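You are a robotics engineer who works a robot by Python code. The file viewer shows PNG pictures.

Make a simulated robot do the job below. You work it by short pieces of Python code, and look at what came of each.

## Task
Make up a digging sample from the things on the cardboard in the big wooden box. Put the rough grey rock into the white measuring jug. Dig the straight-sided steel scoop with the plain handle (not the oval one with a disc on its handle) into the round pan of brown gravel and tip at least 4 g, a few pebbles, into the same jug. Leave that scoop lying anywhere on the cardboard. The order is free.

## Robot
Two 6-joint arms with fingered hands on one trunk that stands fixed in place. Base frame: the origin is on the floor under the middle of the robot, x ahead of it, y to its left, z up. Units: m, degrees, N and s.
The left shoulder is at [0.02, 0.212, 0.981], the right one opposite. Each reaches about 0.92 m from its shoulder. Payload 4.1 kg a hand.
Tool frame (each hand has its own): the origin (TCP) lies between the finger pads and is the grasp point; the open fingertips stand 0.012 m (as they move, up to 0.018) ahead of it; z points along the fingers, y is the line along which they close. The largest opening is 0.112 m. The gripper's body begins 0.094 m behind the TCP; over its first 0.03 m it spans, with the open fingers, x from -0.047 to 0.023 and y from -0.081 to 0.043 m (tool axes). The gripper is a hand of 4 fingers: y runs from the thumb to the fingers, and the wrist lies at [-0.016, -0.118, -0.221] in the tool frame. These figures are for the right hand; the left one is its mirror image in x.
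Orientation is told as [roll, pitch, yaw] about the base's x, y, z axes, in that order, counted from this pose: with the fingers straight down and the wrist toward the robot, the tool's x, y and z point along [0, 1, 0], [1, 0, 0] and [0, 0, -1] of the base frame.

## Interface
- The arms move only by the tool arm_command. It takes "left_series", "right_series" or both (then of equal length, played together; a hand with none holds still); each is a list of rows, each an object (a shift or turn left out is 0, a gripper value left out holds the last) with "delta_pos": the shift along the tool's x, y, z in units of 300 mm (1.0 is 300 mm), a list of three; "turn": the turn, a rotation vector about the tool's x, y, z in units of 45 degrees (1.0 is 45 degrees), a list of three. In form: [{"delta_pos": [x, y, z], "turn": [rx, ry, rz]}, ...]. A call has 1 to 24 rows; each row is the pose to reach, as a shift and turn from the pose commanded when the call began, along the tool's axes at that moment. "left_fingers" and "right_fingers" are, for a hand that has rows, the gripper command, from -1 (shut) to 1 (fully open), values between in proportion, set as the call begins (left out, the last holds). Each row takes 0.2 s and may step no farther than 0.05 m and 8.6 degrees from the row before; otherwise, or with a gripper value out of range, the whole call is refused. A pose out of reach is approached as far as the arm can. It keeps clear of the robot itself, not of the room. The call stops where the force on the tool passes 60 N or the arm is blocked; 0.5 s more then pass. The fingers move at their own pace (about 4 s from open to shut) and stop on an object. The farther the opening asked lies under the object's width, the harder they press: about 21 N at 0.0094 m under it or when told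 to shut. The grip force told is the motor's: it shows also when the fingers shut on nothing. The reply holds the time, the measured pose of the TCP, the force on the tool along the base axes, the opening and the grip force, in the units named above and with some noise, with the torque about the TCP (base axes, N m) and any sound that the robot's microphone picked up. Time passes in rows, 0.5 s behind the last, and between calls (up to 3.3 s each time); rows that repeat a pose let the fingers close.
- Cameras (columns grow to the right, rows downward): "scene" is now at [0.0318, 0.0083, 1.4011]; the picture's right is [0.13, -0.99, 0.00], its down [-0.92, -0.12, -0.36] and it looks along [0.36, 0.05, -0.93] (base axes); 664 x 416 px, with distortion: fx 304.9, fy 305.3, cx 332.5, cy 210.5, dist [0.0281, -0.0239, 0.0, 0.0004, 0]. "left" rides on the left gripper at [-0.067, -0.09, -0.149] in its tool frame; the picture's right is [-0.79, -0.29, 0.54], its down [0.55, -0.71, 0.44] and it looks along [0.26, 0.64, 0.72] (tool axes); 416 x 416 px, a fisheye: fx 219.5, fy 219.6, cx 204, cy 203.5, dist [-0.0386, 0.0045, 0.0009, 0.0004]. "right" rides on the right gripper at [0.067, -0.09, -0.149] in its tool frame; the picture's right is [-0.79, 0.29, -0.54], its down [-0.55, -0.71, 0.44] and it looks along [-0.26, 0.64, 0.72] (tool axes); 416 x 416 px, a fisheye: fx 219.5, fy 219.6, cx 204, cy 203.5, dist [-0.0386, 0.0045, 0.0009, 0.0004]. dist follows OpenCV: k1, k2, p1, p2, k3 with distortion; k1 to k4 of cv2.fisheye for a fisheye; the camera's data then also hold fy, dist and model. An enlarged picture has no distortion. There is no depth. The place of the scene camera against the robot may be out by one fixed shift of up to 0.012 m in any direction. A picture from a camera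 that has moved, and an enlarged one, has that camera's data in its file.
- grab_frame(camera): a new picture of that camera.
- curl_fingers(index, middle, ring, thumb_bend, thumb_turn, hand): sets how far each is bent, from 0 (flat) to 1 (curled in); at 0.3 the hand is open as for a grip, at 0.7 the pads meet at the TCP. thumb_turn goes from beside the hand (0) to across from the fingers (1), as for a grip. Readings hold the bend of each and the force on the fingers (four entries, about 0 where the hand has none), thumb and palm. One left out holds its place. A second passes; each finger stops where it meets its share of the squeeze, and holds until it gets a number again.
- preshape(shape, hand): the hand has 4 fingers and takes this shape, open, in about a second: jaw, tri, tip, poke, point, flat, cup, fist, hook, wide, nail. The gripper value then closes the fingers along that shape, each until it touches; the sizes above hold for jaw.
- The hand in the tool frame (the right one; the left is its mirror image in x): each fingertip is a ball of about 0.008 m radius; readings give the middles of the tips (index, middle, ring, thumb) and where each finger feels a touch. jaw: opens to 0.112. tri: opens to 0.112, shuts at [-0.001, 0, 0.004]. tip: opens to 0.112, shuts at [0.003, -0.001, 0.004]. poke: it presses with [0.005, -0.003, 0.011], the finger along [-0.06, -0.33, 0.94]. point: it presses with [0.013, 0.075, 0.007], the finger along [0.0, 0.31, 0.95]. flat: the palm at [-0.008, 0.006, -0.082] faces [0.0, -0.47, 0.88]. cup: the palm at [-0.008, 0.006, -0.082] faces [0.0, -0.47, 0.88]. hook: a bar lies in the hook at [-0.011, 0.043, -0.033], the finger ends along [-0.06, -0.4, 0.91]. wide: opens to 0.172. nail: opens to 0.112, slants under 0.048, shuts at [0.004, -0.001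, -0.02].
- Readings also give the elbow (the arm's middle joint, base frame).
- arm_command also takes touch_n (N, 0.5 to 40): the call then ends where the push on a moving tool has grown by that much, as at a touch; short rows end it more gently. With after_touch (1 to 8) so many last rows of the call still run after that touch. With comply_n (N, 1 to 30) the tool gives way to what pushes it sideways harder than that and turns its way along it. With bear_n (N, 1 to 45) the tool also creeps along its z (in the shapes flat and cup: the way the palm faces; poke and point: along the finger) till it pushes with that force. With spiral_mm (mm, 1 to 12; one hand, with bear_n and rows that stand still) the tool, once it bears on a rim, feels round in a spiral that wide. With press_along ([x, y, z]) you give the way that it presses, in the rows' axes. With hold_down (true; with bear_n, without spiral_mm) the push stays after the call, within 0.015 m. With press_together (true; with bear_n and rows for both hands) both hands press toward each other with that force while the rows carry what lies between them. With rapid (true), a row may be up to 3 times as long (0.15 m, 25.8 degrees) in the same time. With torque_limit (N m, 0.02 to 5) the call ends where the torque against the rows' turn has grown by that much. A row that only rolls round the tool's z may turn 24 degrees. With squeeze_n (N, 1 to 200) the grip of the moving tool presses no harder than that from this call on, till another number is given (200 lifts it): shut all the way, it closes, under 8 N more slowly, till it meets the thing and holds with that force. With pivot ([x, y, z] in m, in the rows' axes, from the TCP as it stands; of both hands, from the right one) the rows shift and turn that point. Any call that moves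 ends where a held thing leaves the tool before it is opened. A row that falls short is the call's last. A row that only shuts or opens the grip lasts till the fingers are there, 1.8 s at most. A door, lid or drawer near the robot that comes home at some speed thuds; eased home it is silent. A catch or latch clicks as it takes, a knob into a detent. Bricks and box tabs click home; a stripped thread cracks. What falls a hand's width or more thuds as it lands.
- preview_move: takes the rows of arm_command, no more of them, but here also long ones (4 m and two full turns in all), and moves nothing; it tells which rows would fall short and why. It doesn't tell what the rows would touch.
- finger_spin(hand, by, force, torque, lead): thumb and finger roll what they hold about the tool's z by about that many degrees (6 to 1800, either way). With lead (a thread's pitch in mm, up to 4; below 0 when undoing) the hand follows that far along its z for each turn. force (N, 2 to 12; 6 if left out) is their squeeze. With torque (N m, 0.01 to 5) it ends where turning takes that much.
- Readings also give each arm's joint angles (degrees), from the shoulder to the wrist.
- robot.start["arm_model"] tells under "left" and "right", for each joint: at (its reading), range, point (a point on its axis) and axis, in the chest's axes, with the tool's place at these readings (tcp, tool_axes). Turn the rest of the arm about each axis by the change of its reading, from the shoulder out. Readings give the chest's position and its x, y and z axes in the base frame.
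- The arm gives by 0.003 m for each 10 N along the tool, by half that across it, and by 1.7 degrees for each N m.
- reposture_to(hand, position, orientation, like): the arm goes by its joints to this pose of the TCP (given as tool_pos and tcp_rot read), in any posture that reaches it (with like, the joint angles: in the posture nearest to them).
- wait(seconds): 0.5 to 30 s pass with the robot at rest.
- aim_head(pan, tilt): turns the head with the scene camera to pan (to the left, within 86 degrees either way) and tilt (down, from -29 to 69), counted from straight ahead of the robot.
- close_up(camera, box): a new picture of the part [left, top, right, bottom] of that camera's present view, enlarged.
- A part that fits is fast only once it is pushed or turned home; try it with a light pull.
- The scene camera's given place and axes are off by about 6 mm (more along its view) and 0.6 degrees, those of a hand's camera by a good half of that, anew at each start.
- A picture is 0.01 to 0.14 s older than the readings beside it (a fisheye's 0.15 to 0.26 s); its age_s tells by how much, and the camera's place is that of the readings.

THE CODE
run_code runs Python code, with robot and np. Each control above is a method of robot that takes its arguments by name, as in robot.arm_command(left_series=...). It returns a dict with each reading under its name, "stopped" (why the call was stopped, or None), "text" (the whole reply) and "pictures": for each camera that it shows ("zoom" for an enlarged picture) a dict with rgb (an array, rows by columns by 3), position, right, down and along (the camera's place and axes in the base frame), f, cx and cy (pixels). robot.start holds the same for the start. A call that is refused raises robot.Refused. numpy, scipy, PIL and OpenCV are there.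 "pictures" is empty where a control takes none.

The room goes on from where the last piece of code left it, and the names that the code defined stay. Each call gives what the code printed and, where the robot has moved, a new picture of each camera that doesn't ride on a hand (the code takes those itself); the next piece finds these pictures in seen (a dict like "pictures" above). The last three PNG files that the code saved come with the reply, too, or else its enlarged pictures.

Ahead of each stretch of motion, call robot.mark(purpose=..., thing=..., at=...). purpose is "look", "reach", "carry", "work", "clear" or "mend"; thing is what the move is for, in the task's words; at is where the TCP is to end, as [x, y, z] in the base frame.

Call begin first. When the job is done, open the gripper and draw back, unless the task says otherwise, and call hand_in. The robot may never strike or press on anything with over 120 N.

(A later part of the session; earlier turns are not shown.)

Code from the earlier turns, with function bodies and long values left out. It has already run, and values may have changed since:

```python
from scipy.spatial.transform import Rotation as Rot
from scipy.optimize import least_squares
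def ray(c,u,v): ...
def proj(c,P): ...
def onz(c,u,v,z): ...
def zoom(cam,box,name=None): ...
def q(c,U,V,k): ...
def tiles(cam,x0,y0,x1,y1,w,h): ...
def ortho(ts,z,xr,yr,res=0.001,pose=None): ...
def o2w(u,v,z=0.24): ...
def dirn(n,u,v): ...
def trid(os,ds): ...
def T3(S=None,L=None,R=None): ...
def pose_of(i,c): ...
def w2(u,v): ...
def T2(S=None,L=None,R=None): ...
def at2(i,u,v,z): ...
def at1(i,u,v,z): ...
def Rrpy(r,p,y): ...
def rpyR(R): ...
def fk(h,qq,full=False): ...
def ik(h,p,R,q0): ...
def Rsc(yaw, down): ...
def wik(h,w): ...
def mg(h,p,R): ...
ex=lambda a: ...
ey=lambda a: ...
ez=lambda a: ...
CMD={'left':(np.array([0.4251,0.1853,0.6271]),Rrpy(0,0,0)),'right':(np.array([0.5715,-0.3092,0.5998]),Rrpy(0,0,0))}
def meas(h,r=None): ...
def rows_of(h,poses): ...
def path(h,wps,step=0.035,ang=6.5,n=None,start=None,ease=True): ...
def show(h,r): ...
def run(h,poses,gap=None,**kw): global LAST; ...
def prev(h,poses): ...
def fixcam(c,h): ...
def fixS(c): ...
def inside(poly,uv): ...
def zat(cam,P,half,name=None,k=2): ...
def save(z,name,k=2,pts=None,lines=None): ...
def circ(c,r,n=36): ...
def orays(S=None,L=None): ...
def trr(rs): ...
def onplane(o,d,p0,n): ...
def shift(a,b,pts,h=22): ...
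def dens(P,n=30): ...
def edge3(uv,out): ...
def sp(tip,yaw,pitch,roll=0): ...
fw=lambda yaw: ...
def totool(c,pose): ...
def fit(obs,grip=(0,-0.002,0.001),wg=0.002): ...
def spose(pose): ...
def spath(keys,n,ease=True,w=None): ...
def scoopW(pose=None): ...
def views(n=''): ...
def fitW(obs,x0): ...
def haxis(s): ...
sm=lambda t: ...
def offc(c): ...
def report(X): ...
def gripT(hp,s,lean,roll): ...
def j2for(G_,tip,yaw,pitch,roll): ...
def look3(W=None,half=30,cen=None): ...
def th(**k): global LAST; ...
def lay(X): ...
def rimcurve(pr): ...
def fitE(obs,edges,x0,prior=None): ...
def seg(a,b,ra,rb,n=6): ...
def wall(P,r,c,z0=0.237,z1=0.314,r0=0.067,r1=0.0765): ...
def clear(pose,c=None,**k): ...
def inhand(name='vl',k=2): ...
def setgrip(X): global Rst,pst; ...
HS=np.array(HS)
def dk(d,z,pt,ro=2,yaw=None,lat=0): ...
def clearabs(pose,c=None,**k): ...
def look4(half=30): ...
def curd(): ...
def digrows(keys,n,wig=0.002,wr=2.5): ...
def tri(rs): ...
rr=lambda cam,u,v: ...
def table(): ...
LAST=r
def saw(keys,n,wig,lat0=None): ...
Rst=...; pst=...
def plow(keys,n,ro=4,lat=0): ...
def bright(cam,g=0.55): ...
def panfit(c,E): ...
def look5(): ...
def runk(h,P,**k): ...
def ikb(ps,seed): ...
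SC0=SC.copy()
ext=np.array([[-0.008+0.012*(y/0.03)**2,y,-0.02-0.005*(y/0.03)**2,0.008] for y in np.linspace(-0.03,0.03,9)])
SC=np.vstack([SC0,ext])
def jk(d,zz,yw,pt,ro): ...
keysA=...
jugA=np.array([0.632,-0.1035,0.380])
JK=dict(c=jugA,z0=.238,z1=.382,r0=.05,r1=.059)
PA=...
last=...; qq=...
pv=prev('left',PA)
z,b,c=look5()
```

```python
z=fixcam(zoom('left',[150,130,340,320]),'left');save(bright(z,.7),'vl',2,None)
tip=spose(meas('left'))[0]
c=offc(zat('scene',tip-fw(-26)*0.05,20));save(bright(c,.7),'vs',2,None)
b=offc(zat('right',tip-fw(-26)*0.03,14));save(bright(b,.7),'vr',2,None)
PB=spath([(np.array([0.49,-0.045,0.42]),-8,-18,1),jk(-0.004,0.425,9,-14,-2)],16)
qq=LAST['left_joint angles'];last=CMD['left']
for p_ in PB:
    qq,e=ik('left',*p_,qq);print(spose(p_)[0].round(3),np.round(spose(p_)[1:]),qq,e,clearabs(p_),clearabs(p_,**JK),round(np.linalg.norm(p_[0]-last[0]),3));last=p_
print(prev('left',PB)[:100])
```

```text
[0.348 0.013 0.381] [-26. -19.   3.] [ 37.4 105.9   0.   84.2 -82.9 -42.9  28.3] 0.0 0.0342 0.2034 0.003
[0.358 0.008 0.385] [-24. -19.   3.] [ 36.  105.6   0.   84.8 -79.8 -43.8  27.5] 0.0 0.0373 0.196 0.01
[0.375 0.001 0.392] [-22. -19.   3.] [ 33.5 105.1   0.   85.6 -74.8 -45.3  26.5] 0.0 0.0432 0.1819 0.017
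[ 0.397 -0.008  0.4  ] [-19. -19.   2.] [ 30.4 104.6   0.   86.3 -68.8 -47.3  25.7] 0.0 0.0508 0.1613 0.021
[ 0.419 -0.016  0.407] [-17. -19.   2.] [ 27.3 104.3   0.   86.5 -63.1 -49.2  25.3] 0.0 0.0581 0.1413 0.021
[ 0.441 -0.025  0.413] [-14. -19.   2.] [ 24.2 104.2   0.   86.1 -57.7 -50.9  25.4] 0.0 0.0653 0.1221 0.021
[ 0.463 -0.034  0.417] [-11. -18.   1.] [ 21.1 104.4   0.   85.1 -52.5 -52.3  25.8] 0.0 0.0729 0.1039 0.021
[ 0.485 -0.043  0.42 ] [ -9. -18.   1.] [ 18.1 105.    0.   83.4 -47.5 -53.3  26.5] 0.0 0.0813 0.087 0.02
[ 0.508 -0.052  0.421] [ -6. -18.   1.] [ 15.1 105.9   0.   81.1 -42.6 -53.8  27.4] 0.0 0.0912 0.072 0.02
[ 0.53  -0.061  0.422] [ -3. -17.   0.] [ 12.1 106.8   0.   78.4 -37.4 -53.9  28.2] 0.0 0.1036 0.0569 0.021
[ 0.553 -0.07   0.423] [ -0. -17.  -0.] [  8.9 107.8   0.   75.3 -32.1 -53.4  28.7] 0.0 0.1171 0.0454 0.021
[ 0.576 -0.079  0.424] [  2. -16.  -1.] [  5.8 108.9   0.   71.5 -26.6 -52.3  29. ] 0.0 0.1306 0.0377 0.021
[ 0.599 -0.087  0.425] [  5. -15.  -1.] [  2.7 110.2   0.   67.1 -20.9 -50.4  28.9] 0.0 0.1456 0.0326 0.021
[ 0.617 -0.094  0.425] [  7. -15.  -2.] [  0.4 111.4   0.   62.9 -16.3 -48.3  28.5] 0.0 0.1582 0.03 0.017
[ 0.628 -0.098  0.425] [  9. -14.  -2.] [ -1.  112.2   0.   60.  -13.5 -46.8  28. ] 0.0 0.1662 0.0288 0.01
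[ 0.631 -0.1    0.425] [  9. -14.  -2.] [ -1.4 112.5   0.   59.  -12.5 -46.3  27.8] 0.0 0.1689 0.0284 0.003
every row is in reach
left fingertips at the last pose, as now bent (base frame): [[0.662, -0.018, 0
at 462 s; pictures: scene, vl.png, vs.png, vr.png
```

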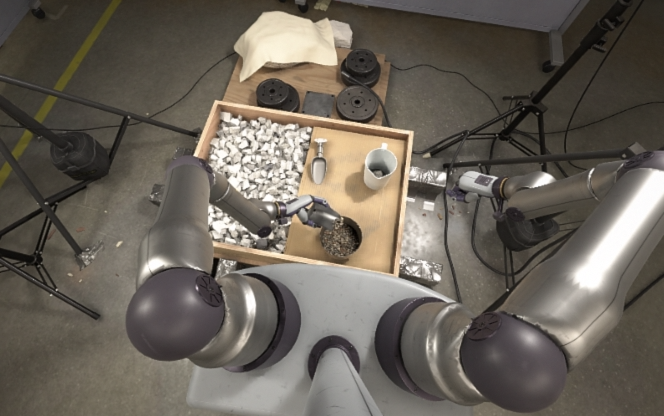

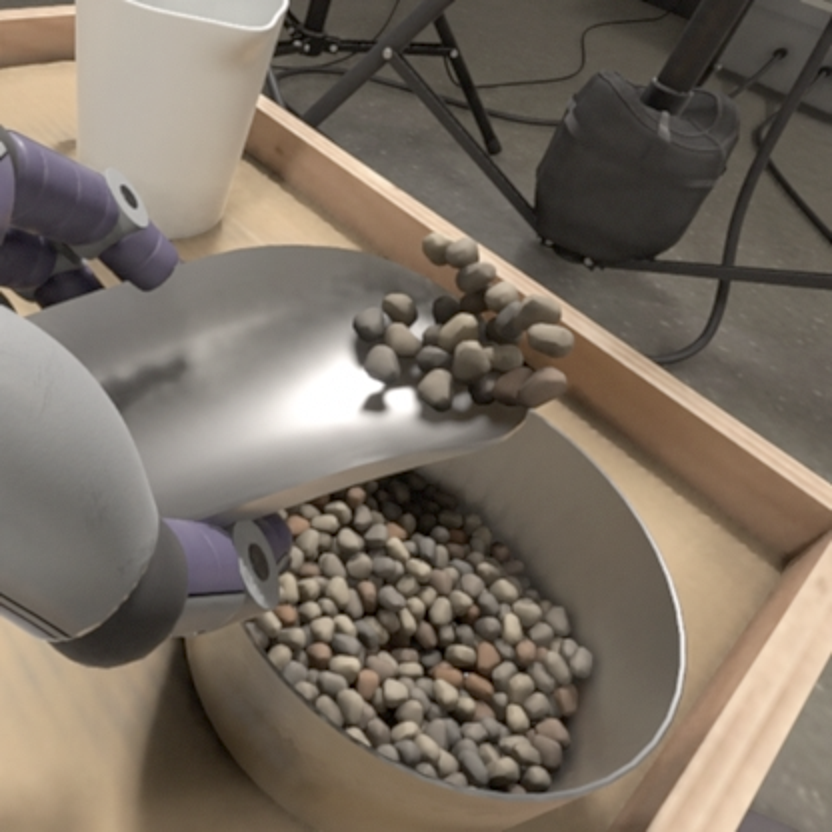

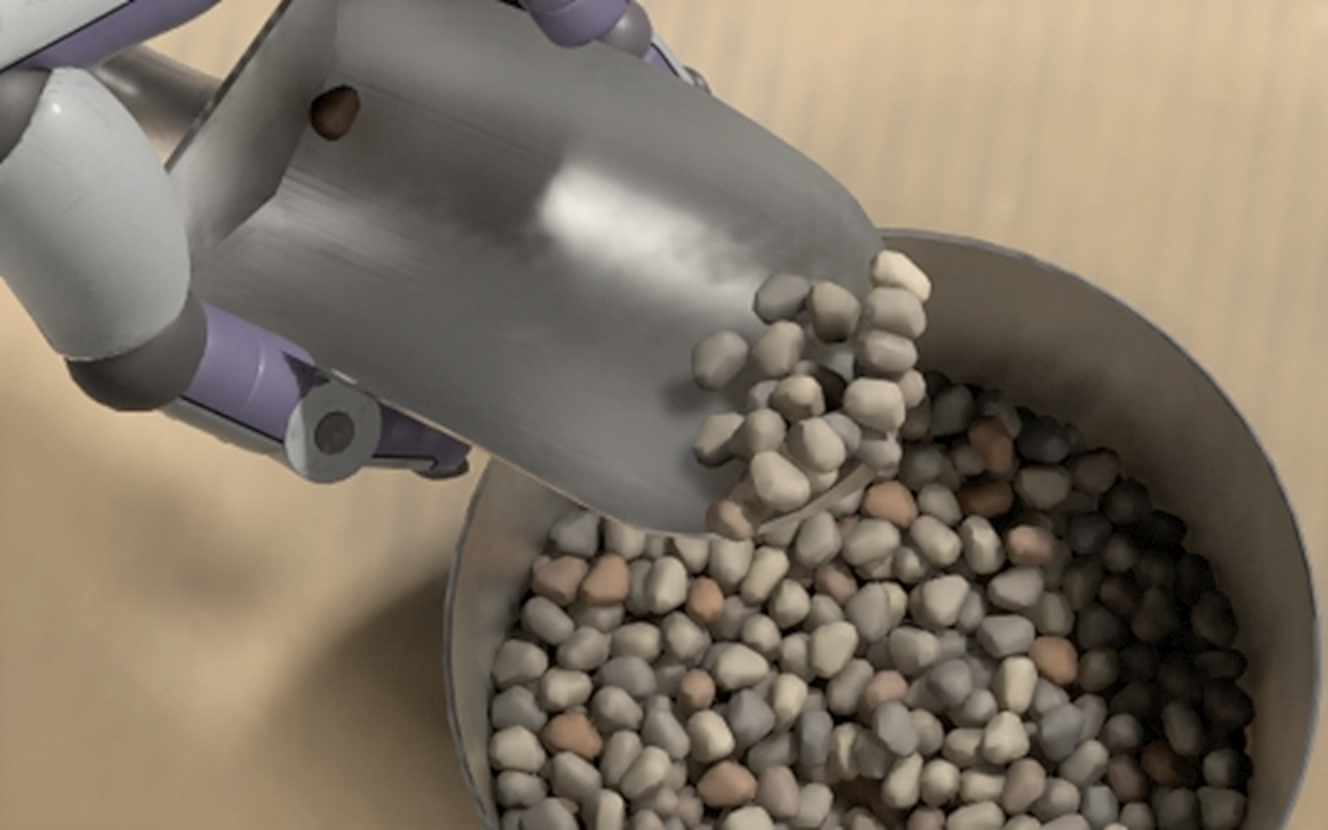

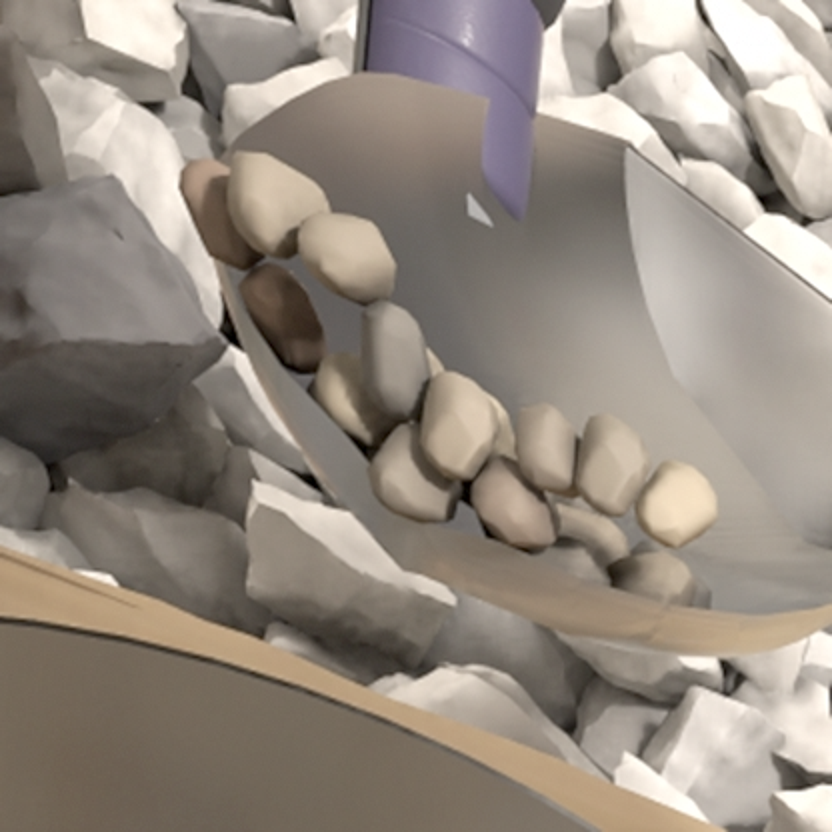

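```python
robot.mark(purpose='carry',thing='scoop with pebbles to the white measuring jug',at=PB[-1][0].tolist())
r=runk('left',PB);print(spose(meas('left')))
def lookJ():
    W=np.vstack([scoopW(),circ(jugA,0.059,36)])
    z=fixcam(zoom('left',[165,120,365,320]),'left');save(z,'vl',2,W)
    c=offc(zat('scene',np.r_[jugA[:2],0.36],30));save(c,'vs',2,W)
    b=offc(zat('right',np.r_[jugA[:2],0.39],50));save(b,'vr',2,W);return z,b,c
z,b,c=lookJ()
keysP=[jk(-0.005,0.410,3,5,-4),jk(-0.005,0.388,-8,28,-7),jk(-0.006,0.372,-22,45,-11),jk(-0.009,0.360,-39,60,-12),jk(-0.012,0.355,-52,70,-11),jk(-0.014,0.353,-66,82,-9)]
PP=spath(keysP,24)
qq=LAST['left_joint angles'];last=CMD['left']
for p_ in PP:
    qq,e=ik('left',*p_,qq);print(spose(p_)[0].round(3),np.round(spose(p_)[1:]),qq,e,clearabs(p_,**JK),round(np.linalg.norm(p_[0]-last[0]),3),round(np.degrees(Rot.from_matrix(p_[1]@last[1].T).magnitude()),1));last=p_
print(prev('left',PP)[:100])
```

```text
t 465.2 stopped None
   left_tool_pos [0.6166, -0.0171, 0.4078]
   left_tcp_rot [-40.9, -9.2, 12.8]
   left_force [1.0, -0.4, -1.4]
   left_wrist_torque [-0.03, 0.03, 0.02]
   left_finger_gap 0.0533
   left_gripper_force 14.1
   left_shape fingers
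   left_bend [0.45, 0.56, 0.56, 0.55, 1.0]
   left_finger forces [8.3, 0.7, 5.1, 0.1, 13.7, 0.1]
   left_fingertips [[-0.0097, 0.0438, 0.0044], [0.0116, 0.0281, 0.0026], [0.0314, 0.0273, 0.0016], [-0.0033, -0.0238, 0.0022]]
   left_touch [[-0.0124, 0.0419, -0.0236], [0.0088, 0.0354, -0.0203], [0.0317, 0.0395, -0.0483], [-0.0031, -0.0312, -0.0297]]
   left_joint angles [-1.5, 112.8, 0.0, 58.0, -11.8, -44.7, 27.8]
   left joints allow a turn about the tool's z of [30.0, -40.0]
  | left joints allow a turn about the tool's z of: [30.0, -40.0]
(array([ 0.633 , -0.0992,  0.4205]), np.float64(9.647153612013012), np.float64(-13.623341967130813), np.float64(-1.040510755201284))
[ 0.631 -0.099  0.425] [  9. -13.  -2.] [ -1.6 112.2   0.   59.3 -11.9 -46.   26.9] 0.0 0.0287 0.001 0.7
[ 0.631 -0.099  0.423] [  8. -11.  -2.] [ -2.3 111.4   0.   59.9 -10.2 -45.1  24.3] 0.0 0.0295 0.002 2.0
[ 0.631 -0.099  0.421] [ 7. -8. -3.] [ -3.4 110.2   0.   60.6  -7.2 -43.5  19.9] 0.0 0.0306 0.003 3.4
[ 0.632 -0.099  0.417] [ 6. -4. -3.] [ -4.8 108.9   0.   61.   -3.  -41.3  13.5] 0.0 0.0317 0.004 4.8
[ 0.632 -0.099  0.412] [ 4.  2. -4.] [ -6.7 107.6   0.   60.6   2.5 -38.4   4.8] 0.0 0.0325 0.005 6.1
[ 0.632 -0.099  0.407] [ 2.  8. -4.] [ -8.5 106.8   0.   59.1   8.7 -35.5  -5.3] 0.0 0.0325 0.005 6.5
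[ 0.632 -0.099  0.401] [-1. 14. -5.] [-10.2 106.5   0.   56.7  15.2 -32.7 -16.2] 0.0 0.032 0.005 6.7
[ 0.632 -0.099  0.396] [-4. 20. -6.] [-11.7 106.7   0.   53.8  21.5 -30.5 -27.6] 0.0 0.0312 0.006 6.7
[ 0.633 -0.099  0.39 ] [-7. 26. -7.] [-13.  107.3   0.   50.7  26.7 -28.9 -38.4] 0.0 0.0304 0.006 6.7
[ 0.633 -0.099  0.385] [-10.  31.  -8.] [-13.9 108.1   0.   48.2  29.6 -28.1 -47.4] 0.0 0.0264 0.006 6.7
[ 0.633 -0.098  0.38 ] [-14.  36.  -9.] [-14.7 109.    0.   46.5  29.  -28.  -53.5] 0.0 0.0221 0.006 7.0
[ 0.634 -0.098  0.375] [-18.  41. -10.] [-15.2 109.9   0.   45.4  26.6 -28.  -58. ] 0.0 0.0189 0.006 7.1
[ 0.634 -0.098  0.371] [-23.  46. -11.] [-15.7 110.8   0.   44.2  24.1 -27.8 -62.2] 0.0 0.017 0.006 6.8
[ 0.635 -0.097  0.367] [-28.  50. -12.] [-16.1 111.7   0.   43.4  20.8 -27.6 -65.5] 0.0 0.0163 0.006 6.7
[ 0.636 -0.097  0.364] [-33.  55. -12.] [-16.2 112.5   0.   43.2  16.  -27.9 -67.5] 0.0 0.0159 0.006 6.8
[ 0.637 -0.097  0.361] [-38.  59. -12.] [-16.2 113.1   0.   43.5  10.5 -28.6 -68.8] 0.0 0.0156 0.006 6.7
[ 0.639 -0.096  0.358] [-43.  63. -12.] [-16.1 113.7   0.   44.1   5.1 -29.7 -70.1] 0.0 0.0154 0.006 6.5
[ 0.64  -0.096  0.356] [-48.  67. -11.] [-15.8 114.2   0.   44.9  -0.2 -31.  -71.3] 0.0 0.0155 0.005 6.2
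[ 0.642 -0.096  0.355] [-53.  71. -11.] [-15.4 114.6   0.   46.2  -5.3 -33.1 -73. ] 0.0 0.0154 0.005 6.1
[ 0.643 -0.096  0.354] [-58.  75. -10.] [-15.  115.    0.   47.5  -9.6 -35.6 -75. ] 0.0 0.0153 0.005 5.7
[ 0.644 -0.097  0.353] [-61.  78. -10.] [-14.5 115.4   0.   48.5 -12.7 -37.7 -76.9] 0.0 0.0154 0.004 4.4
[ 0.644 -0.097  0.353] [-64.  80.  -9.] [-14.1 115.7   0.   49.2 -14.9 -39.3 -78.3] 0.0 0.0155 0.003 3.1
[ 0.645 -0.098  0.353] [-65.  82.  -9.] [-13.9 115.9   0.   49.6 -16.2 -40.4 -79.2] 0.0 0.0156 0.002 1.8
[ 0.645 -0.098  0.353] [-66.  82.  -9.] [-13.8 116.    0.   49.7 -16.6 -40.7 -79.5] 0.0 0.0156 0.001 0.6
every row is in reach
left fingertips at the last pose, as now bent (base frame): [[0.653, -0.137, 0
at 467 s; pictures: scene, vl.png, vs.png, vr.png
```

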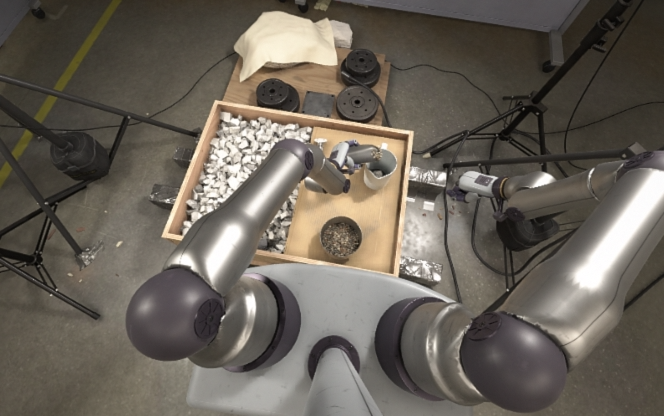

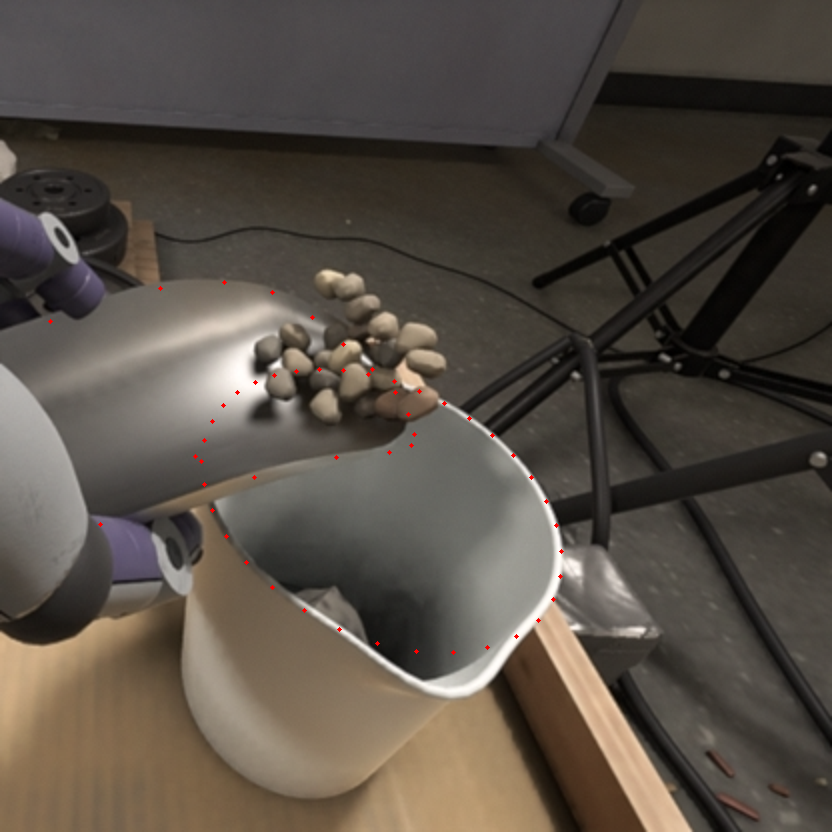

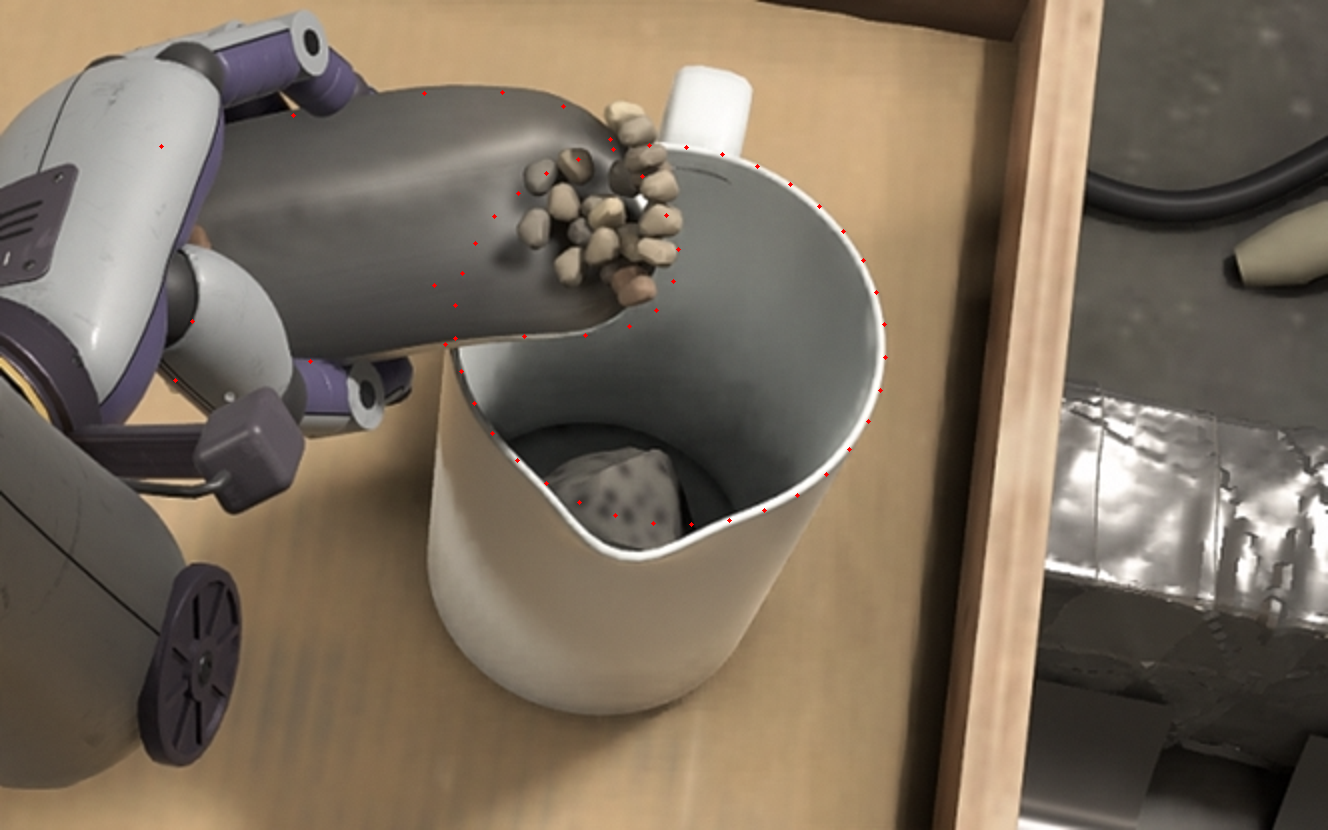

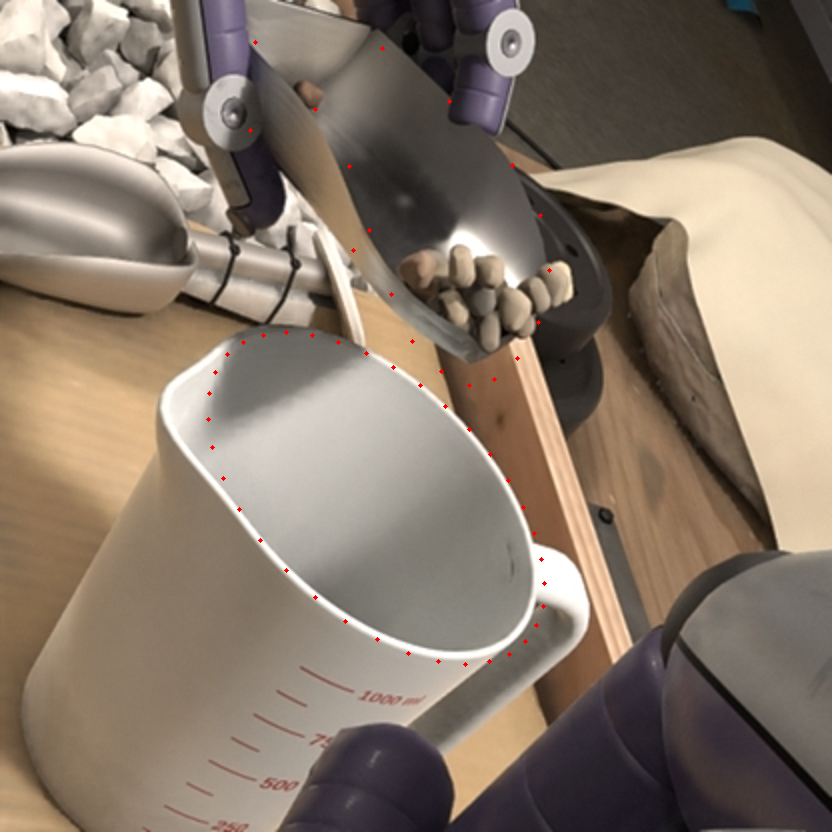

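```python
robot.mark(purpose='work',thing='tip the pebbles from the scoop into the white measuring jug',at=PP[-1][0].tolist())
r=runk('left',PP,touch_n=4);print(spose(meas('left')))
z,b,c=lookJ()
```

```text
t 473.2 stopped None
   left_tool_pos [0.6501, -0.0921, 0.4336]
   left_tcp_rot [54.7, -3.2, -82.9]
   left_force [0.4, 0.5, -0.8]
   left_wrist_torque [0.02, -0.05, -0.01]
   left_finger_gap 0.0532
   left_gripper_force 14.0
   left_shape fingers
   left_bend [0.44, 0.56, 0.56, 0.55, 0.99]
   left_finger forces [8.2, 0.6, 4.7, 0.1, 13.5, 0.0]
   left_fingertips [[-0.0097, 0.0438, 0.0044], [0.0116, 0.0281, 0.0026], [0.0314, 0.0273, 0.0016], [-0.0033, -0.0238, 0.0022]]
   left_touch [[-0.0125, 0.0425, -0.0236], [0.0081, 0.0359, -0.0203], [0.0325, 0.0389, -0.0484], [-0.0028, -0.0311, -0.0298]]
   left_joint angles [-13.7, 116.6, 0.0, 48.2, -16.7, -39.3, -78.7]
   left joints allow a turn about the tool's z of [40.0, 0.0]
  | left joints allow a turn about the tool's z of: [40.0, 0.0]
(array([ 0.646 , -0.0972,  0.3492]), np.float64(-67.44763019793042), np.float64(81.33507086093147), np.float64(-7.107066477197529))
at 475 s; pictures: scene, vl.png, vs.png, vr.png
```

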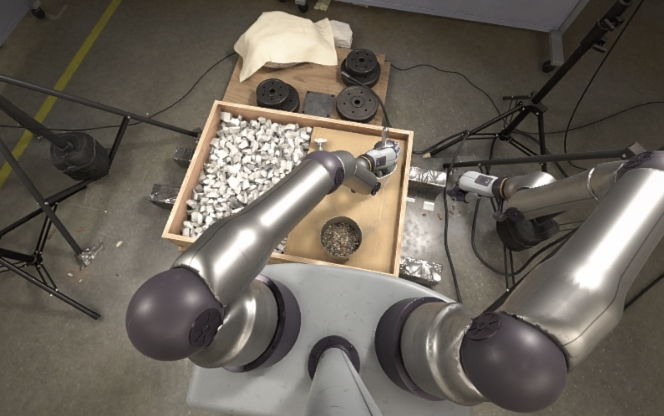

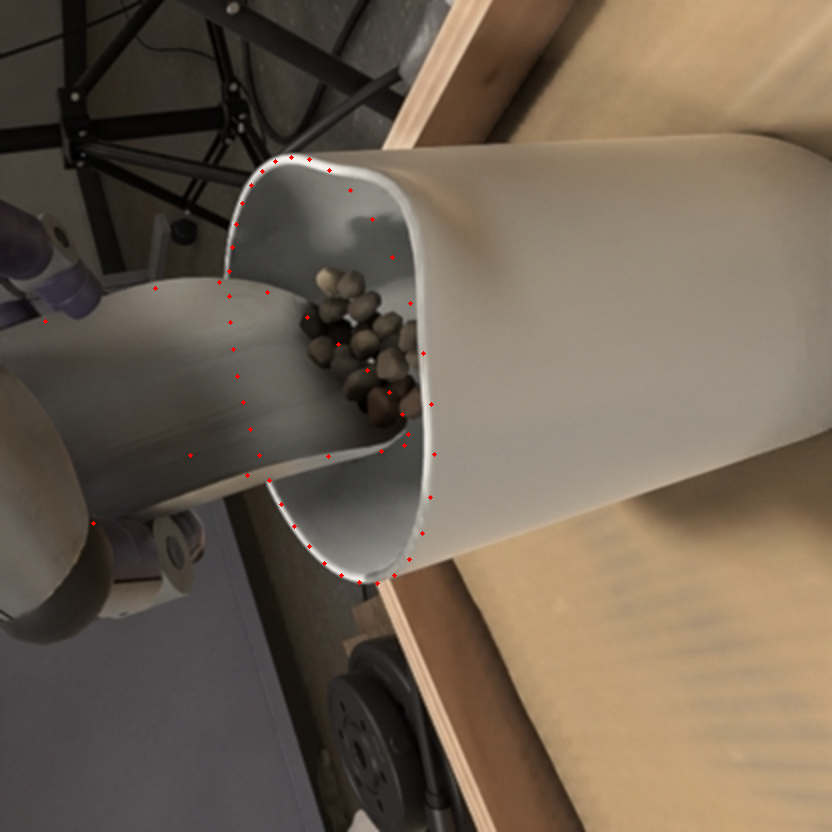

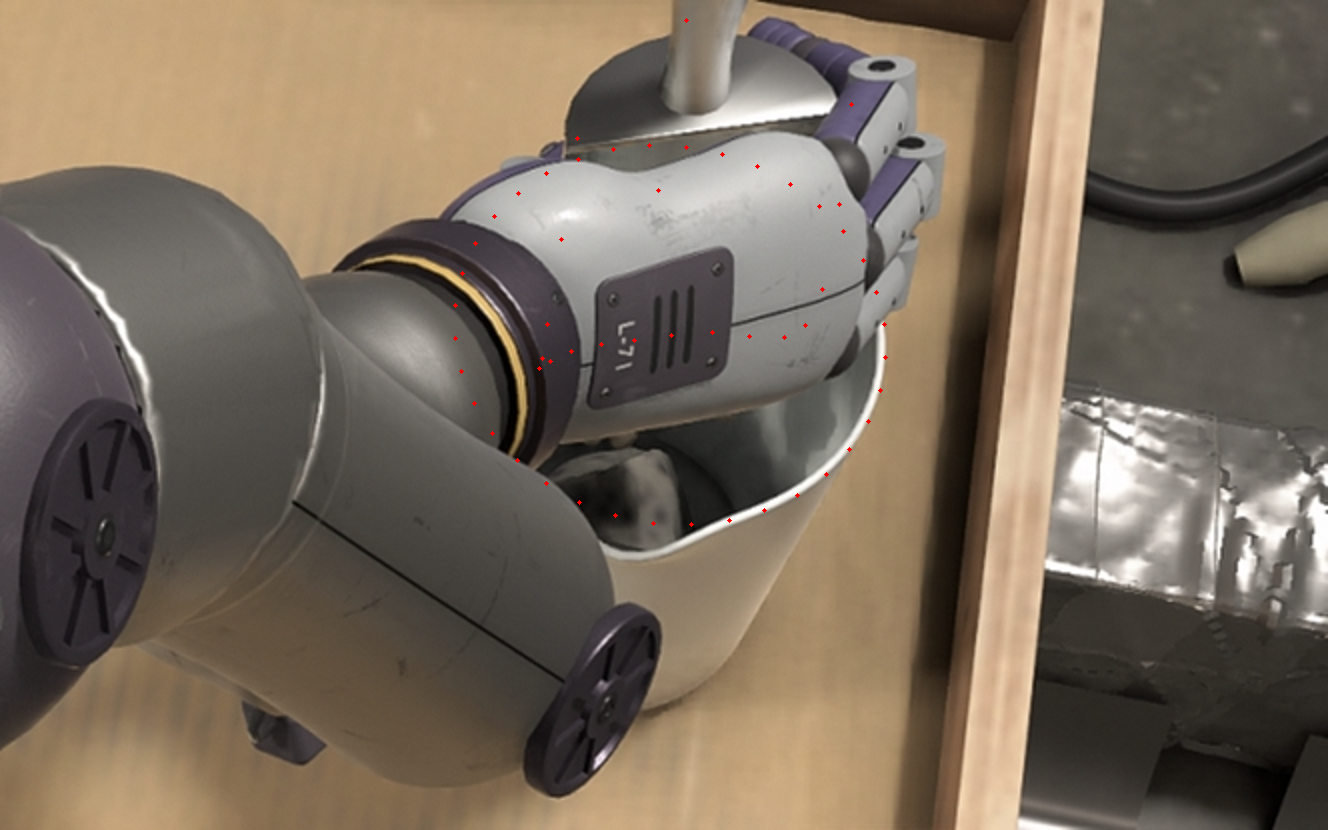

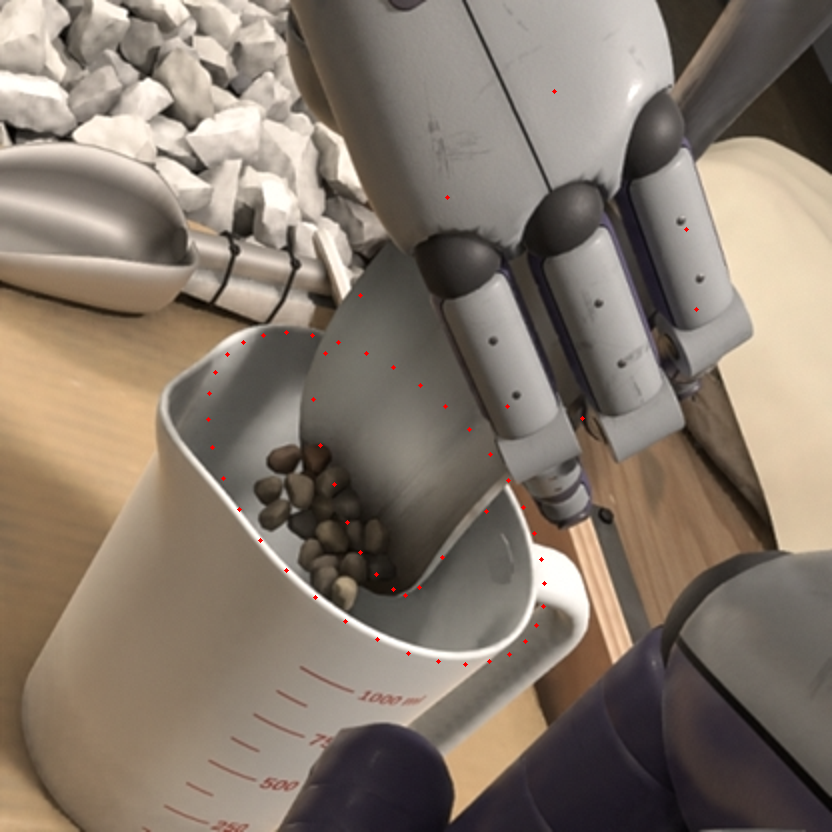

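```python
def RsT(psi,tau,beta):
    # heading psi of the pour direction, total tilt tau, pour direction beta from the nose toward the scoop's +y side
    return Rrpy(0,0,psi)@ey(tau)@ez(beta)
def poseT(psi,tau,beta,zx,off=0.0):
    Rs=RsT(psi,tau,beta);g=Rs.T@[0,0,-1.];ex_=EXIT[np.argmax(EXIT@g)]
    w=np.exp((EXIT@g-(EXIT@g).max())/0.002);ex_=(EXIT*w[:,None]).sum(0)/w.sum()
    tip=np.r_[jugA[:2],zx]+fw(psi)*off-Rs@ex_;return tip+Rs@pst,Rs@Rst
EXIT=np.array([[0.002+0.018*(y/0.033)**2,y,-0.024-0.004*(y/0.033)**2] for y in np.linspace(-0.033,0.033,23)])
print((RsT(0,80,20).T@[0,0,-1.]).round(2))
q0=LAST['left_joint angles']
for tau in [100,110,120,130]:
    for beta in [0,20,40]:
        res=[]
        for psi in range(-120,-10,10):
            for zx in [0.36,0.38,0.40,0.42]:
                ps=poseT(psi,tau,beta,zx);x=mg('left',*ps)
                if x is not None and x[1]<118.5:
                    qq,e=ik('left',*ps,q0)
                    if e<0.02: res.append((zx,float(qq[1]),psi,[int(v) for v in qq[[0,3,4,5,6]]],clearabs(ps,**JK)));break
        res.sort();print(tau,beta,res[:3])
```

```text
[-0.93  0.34  0.17]
100 0 [(0.38, 116.2, -90, [-7, 56, -35, -56, -90], 0.0209), (0.4, 111.5, -100, [-2, 60, -52, -54, -85], 0.0265), (0.4, 113.9, -80, [-14, 61, -16, -60, -96], 0.0265)]
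100 20 [(0.36, 114.9, -110, [-7, 53, -51, -38, -98], 0.0109), (0.36, 115.8, -100, [-12, 53, -30, -39, -106], 0.0109), (0.38, 111.2, -120, [-2, 56, -71, -39, -88], 0.0143)]
100 40 [(0.36, 114.0, -120, [-13, 54, -34, -27, -124], 0.0061), (0.36, 116.2, -110, [-19, 48, -13, -25, -132], 0.0061), (0.38, 115.0, -100, [-24, 45, 12, -24, -145], 0.0132)]
110 0 [(0.42, 112.0, -100, [-2, 65, -51, -64, -97], 0.0402), (0.42, 112.8, -110, [3, 57, -71, -61, -86], 0.0402), (0.42, 113.3, -90, [-8, 66, -33, -68, -102], 0.0402)]
110 20 [(0.38, 114.4, -110, [-5, 60, -45, -51, -111], 0.0133), (0.38, 114.6, -120, [0, 56, -67, -48, -101], 0.0133), (0.38, 116.1, -100, [-12, 59, -26, -53, -116], 0.0133)]
110 40 [(0.38, 113.2, -120, [-12, 62, -31, -43, -133], 0.0129), (0.38, 115.6, -110, [-18, 57, -12, -43, -137], 0.0129), (0.4, 114.8, -100, [-24, 55, 6, -43, -143], 0.0253)]
120 0 []
120 20 [(0.42, 111.7, -120, [1, 65, -63, -59, -114], 0.0408), (0.42, 112.4, -110, [-5, 68, -43, -63, -121], 0.0408), (0.42, 114.6, -100, [-12, 67, -26, -67, -124], 0.0408)]
120 40 [(0.4, 114.9, -120, [-9, 64, -33, -56, -139], 0.0255), (0.4, 117.6, -110, [-16, 60, -15, -57, -141], 0.0255), (0.42, 117.1, -100, [-24, 58, 3, -58, -143], 0.0408)]
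130 0 []
130 20 []
130 40 []
at 475 s; pictures: none, as the robot has not moved
```

```python
print(HS[:,:3].min(0),HS[:,:3].max(0))
for tau in [105,115,125]:
    for beta in [15,25,35,50]:
        res=[]
        for psi in range(-160,-100,10):
            for zx in [0.37,0.38,0.39,0.40,0.41,0.42]:
                ps=poseT(psi,tau,beta,zx);x=mg('left',*ps)
                if x is not None and x[1]<116.5:
                    qq,e=ik('left',*ps,q0)
                    if e<0.02: res.append((zx,float(qq[1]),psi,[int(v) for v in qq[[0,3,4,5,6]]],clearabs(ps,**JK)));break
        res.sort();print(tau,beta,res[:2])
```

```text
[-0.013 -0.048 -0.08 ] [0.035 0.053 0.004]
105 15 [(0.38, 113.1, -110, [-4, 59, -53, -48, -99], 0.0147), (0.4, 109.9, -120, [0, 59, -73, -47, -90], 0.0266)]
105 25 [(0.37, 113.9, -110, [-9, 58, -38, -42, -112], 0.0094), (0.38, 111.3, -120, [-4, 60, -58, -41, -105], 0.0139)]
105 35 [(0.37, 112.4, -130, [-4, 57, -65, -36, -111], 0.0091), (0.37, 112.7, -120, [-10, 59, -41, -37, -121], 0.0091)]
105 50 [(0.37, 112.0, -140, [-7, 60, -54, -32, -133], 0.0101), (0.37, 113.3, -130, [-13, 59, -31, -32, -141], 0.0101)]
115 15 [(0.41, 112.0, -110, [-3, 66, -50, -59, -111], 0.0331), (0.41, 112.3, -120, [3, 60, -71, -56, -101], 0.0331)]
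115 25 [(0.4, 111.7, -120, [-2, 64, -55, -53, -117], 0.0257), (0.4, 112.9, -110, [-8, 66, -36, -56, -123], 0.0257)]
115 35 [(0.39, 112.5, -130, [-1, 62, -60, -47, -122], 0.0184), (0.39, 113.3, -120, [-7, 64, -40, -50, -130], 0.0184)]
115 50 [(0.39, 112.2, -140, [-3, 64, -53, -44, -140], 0.0203), (0.39, 113.6, -130, [-10, 64, -33, -47, -146], 0.0203)]
125 15 []
125 25 []
125 35 [(0.42, 112.8, -130, [1, 65, -61, -58, -130], 0.0406), (0.42, 113.9, -120, [-5, 67, -41, -63, -136], 0.0406)]
125 50 [(0.42, 112.6, -140, [0, 66, -56, -56, -144], 0.0431), (0.42, 114.1, -130, [-7, 68, -36, -60, -149], 0.0431)]
at 475 s; pictures: none, as the robot has not moved
```

```python
HS0=HS.copy()
body=[[x,y,zz,0.012] for x in (-0.014,0.04) for y,zz in [(0.04,-0.08),(0.03,-0.1),(0.01,-0.095),(0.01,-0.12),(-0.02,-0.11),(-0.05,-0.11),(-0.07,-0.11)]]
body+=[[-0.004,-0.05,-0.075,0.02],[-0.004,-0.05,-0.1,0.022],[0.012,-0.06,-0.14,0.042],[0.016,-0.118,-0.221,0.065],[-0.067,-0.09,-0.149,0.022]]
HS=np.vstack([HS0,body])
p,R=CMD['left']
s=least_squares(lambda x:np.r_[(poseT(*x)[0]-p)*100,Rot.from_matrix(poseT(*x)[1]@R.T).as_rotvec()*50],[-58,82,0,0.36,0],x_scale=[5,5,5,.01,.01]);x0=s.x;dp=p-poseT(*x0)[0];print(x0,dp)
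x1=np.array([-120,115,28,0.40,-0.003]);n=16;PT=[]
for i in range(1,n+1):
    t=i/n;a=.2;u=(t*t/(2*a) if t<a else 1-a-(1-t)**2/(2*a) if t>1-a else t-a/2)/(1-a)
    pp,RR=poseT(*(x0+(x1-x0)*u));PT.append((pp+dp*(1-u),RR))
def chk(PT,**k):
    qq=LAST['left_joint angles'];last=CMD['left'];m=1;ok=True
    for p_ in PT:
        qq,e=ik('left',*p_,qq);cl=clearabs(p_,**k);m=min(m,cl);ok&=e<0.05;print(p_[0].round(3),qq,e,cl,round(np.linalg.norm(p_[0]-last[0]),3),round(np.degrees(Rot.from_matrix(p_[1]@last[1].T).magnitude()),1));last=p_
    pv=prev('left',PT);print(pv[:60]);return m,ok and pv.startswith('every')
m,ok=chk(PT,**JK)
if ok and m>0.012:
    robot.mark(purpose='work',thing='tip the pebbles from the scoop into the white measuring jug',at=PT[-1][0].tolist())
    r=runk('left',PT,touch_n=4)
    z,b,c=lookJ()
```

```text
[-75.0796  82.099   -1.2928   0.3593   0.0098] [-0.0007  0.0028  0.    ]
[ 0.648 -0.093  0.438] [-13.7 115.9   0.   50.  -17.1 -40.8 -79.9] 0.0 0.0156 0.001 0.8
[ 0.647 -0.095  0.44 ] [-13.6 115.4   0.   51.  -18.4 -41.  -81.3] 0.0 0.0155 0.003 2.4
[ 0.646 -0.098  0.444] [-13.4 114.7   0.   52.6 -20.5 -41.4 -83.7] 0.0 0.0152 0.005 4.0
[ 0.643 -0.101  0.448] [-13.1 113.8   0.   54.5 -23.1 -41.9 -86.8] 0.0 0.0148 0.006 5.0
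[ 0.641 -0.104  0.452] [-12.8 113.1   0.   56.3 -25.5 -42.6 -90.1] 0.0 0.0145 0.006 4.9
[ 0.638 -0.107  0.455] [-12.4 112.5   0.   58.1 -27.9 -43.4 -93.5] 0.0 0.0141 0.005 4.9
[ 0.635 -0.109  0.459] [-11.9 112.    0.   59.6 -30.3 -44.3 -97. ] 0.0 0.0136 0.005 4.8
[ 0.632 -0.111  0.462] [ -11.2  111.5    0.    61.1  -32.6  -45.2 -100.5] 0.0 0.0137 0.005 4.7
[ 0.629 -0.113  0.465] [ -10.5  111.2    0.    62.4  -35.   -46.2 -104. ] 0.0 0.0147 0.005 4.6
[ 0.625 -0.114  0.467] [  -9.7  111.     0.    63.4  -37.5  -47.3 -107.5] 0.0 0.0164 0.004 4.6
[ 0.622 -0.114  0.47 ] [  -8.7  111.     0.    64.3  -40.2  -48.4 -110.9] 0.0 0.0189 0.004 4.5
[ 0.619 -0.114  0.472] [  -7.5  111.     0.    64.9  -43.1  -49.5 -114.1] 0.0 0.0206 0.004 4.4
[ 0.616 -0.114  0.474] [  -6.2  111.2    0.    65.2  -46.2  -50.7 -117.1] 0.0 0.0226 0.004 4.3
[ 0.613 -0.113  0.476] [  -5.1  111.4    0.    65.1  -48.8  -51.5 -119.2] 0.0 0.024 0.003 3.3
[ 0.612 -0.113  0.477] [  -4.4  111.6    0.    65.   -50.4  -52.  -120.4] 0.0 0.0248 0.002 2.0
[ 0.612 -0.113  0.477] [  -4.2  111.7    0.    64.9  -50.9  -52.2 -120.8] 0.0 0.0251 0.001 0.7
every row is in reach
left fingertips at the last pose, as n
t 481.8 stopped None
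   left_tool_pos [0.6141, -0.1122, 0.4742]
   left_tcp_rot [85.7, 27.6, -116.8]
   left_force [0.6, -0.3, -1.3]
   left_wrist_torque [0.02, -0.01, 0.03]
   left_finger_gap 0.0532
   left_gripper_force 13.2
   left_shape fingers
   left_bend [0.44, 0.56, 0.56, 0.55, 0.99]
   left_finger forces [8.3, 0.7, 5.2, 0.0, 13.3, 0.1]
   left_fingertips [[-0.0097, 0.0438, 0.0044], [0.0116, 0.0281, 0.0026], [0.0314, 0.0273, 0.0016], [-0.0033, -0.0238, 0.0022]]
   left_touch [[-0.0121, 0.0425, -0.0232], [0.008, 0.0365, -0.02], [0.0319, 0.0394, -0.0483], [-0.0028, -0.0308, -0.0299]]
   left_joint angles [-4.0, 112.0, 0.0, 63.9, -51.9, -51.2, -119.0]
   left joints allow a turn about the tool's z of [40.0, -10.0]
  | left joints allow a turn about the tool's z of: [40.0, -10.0]
at 483 s; pictures: scene, vl.png, vs.png, vr.png
```

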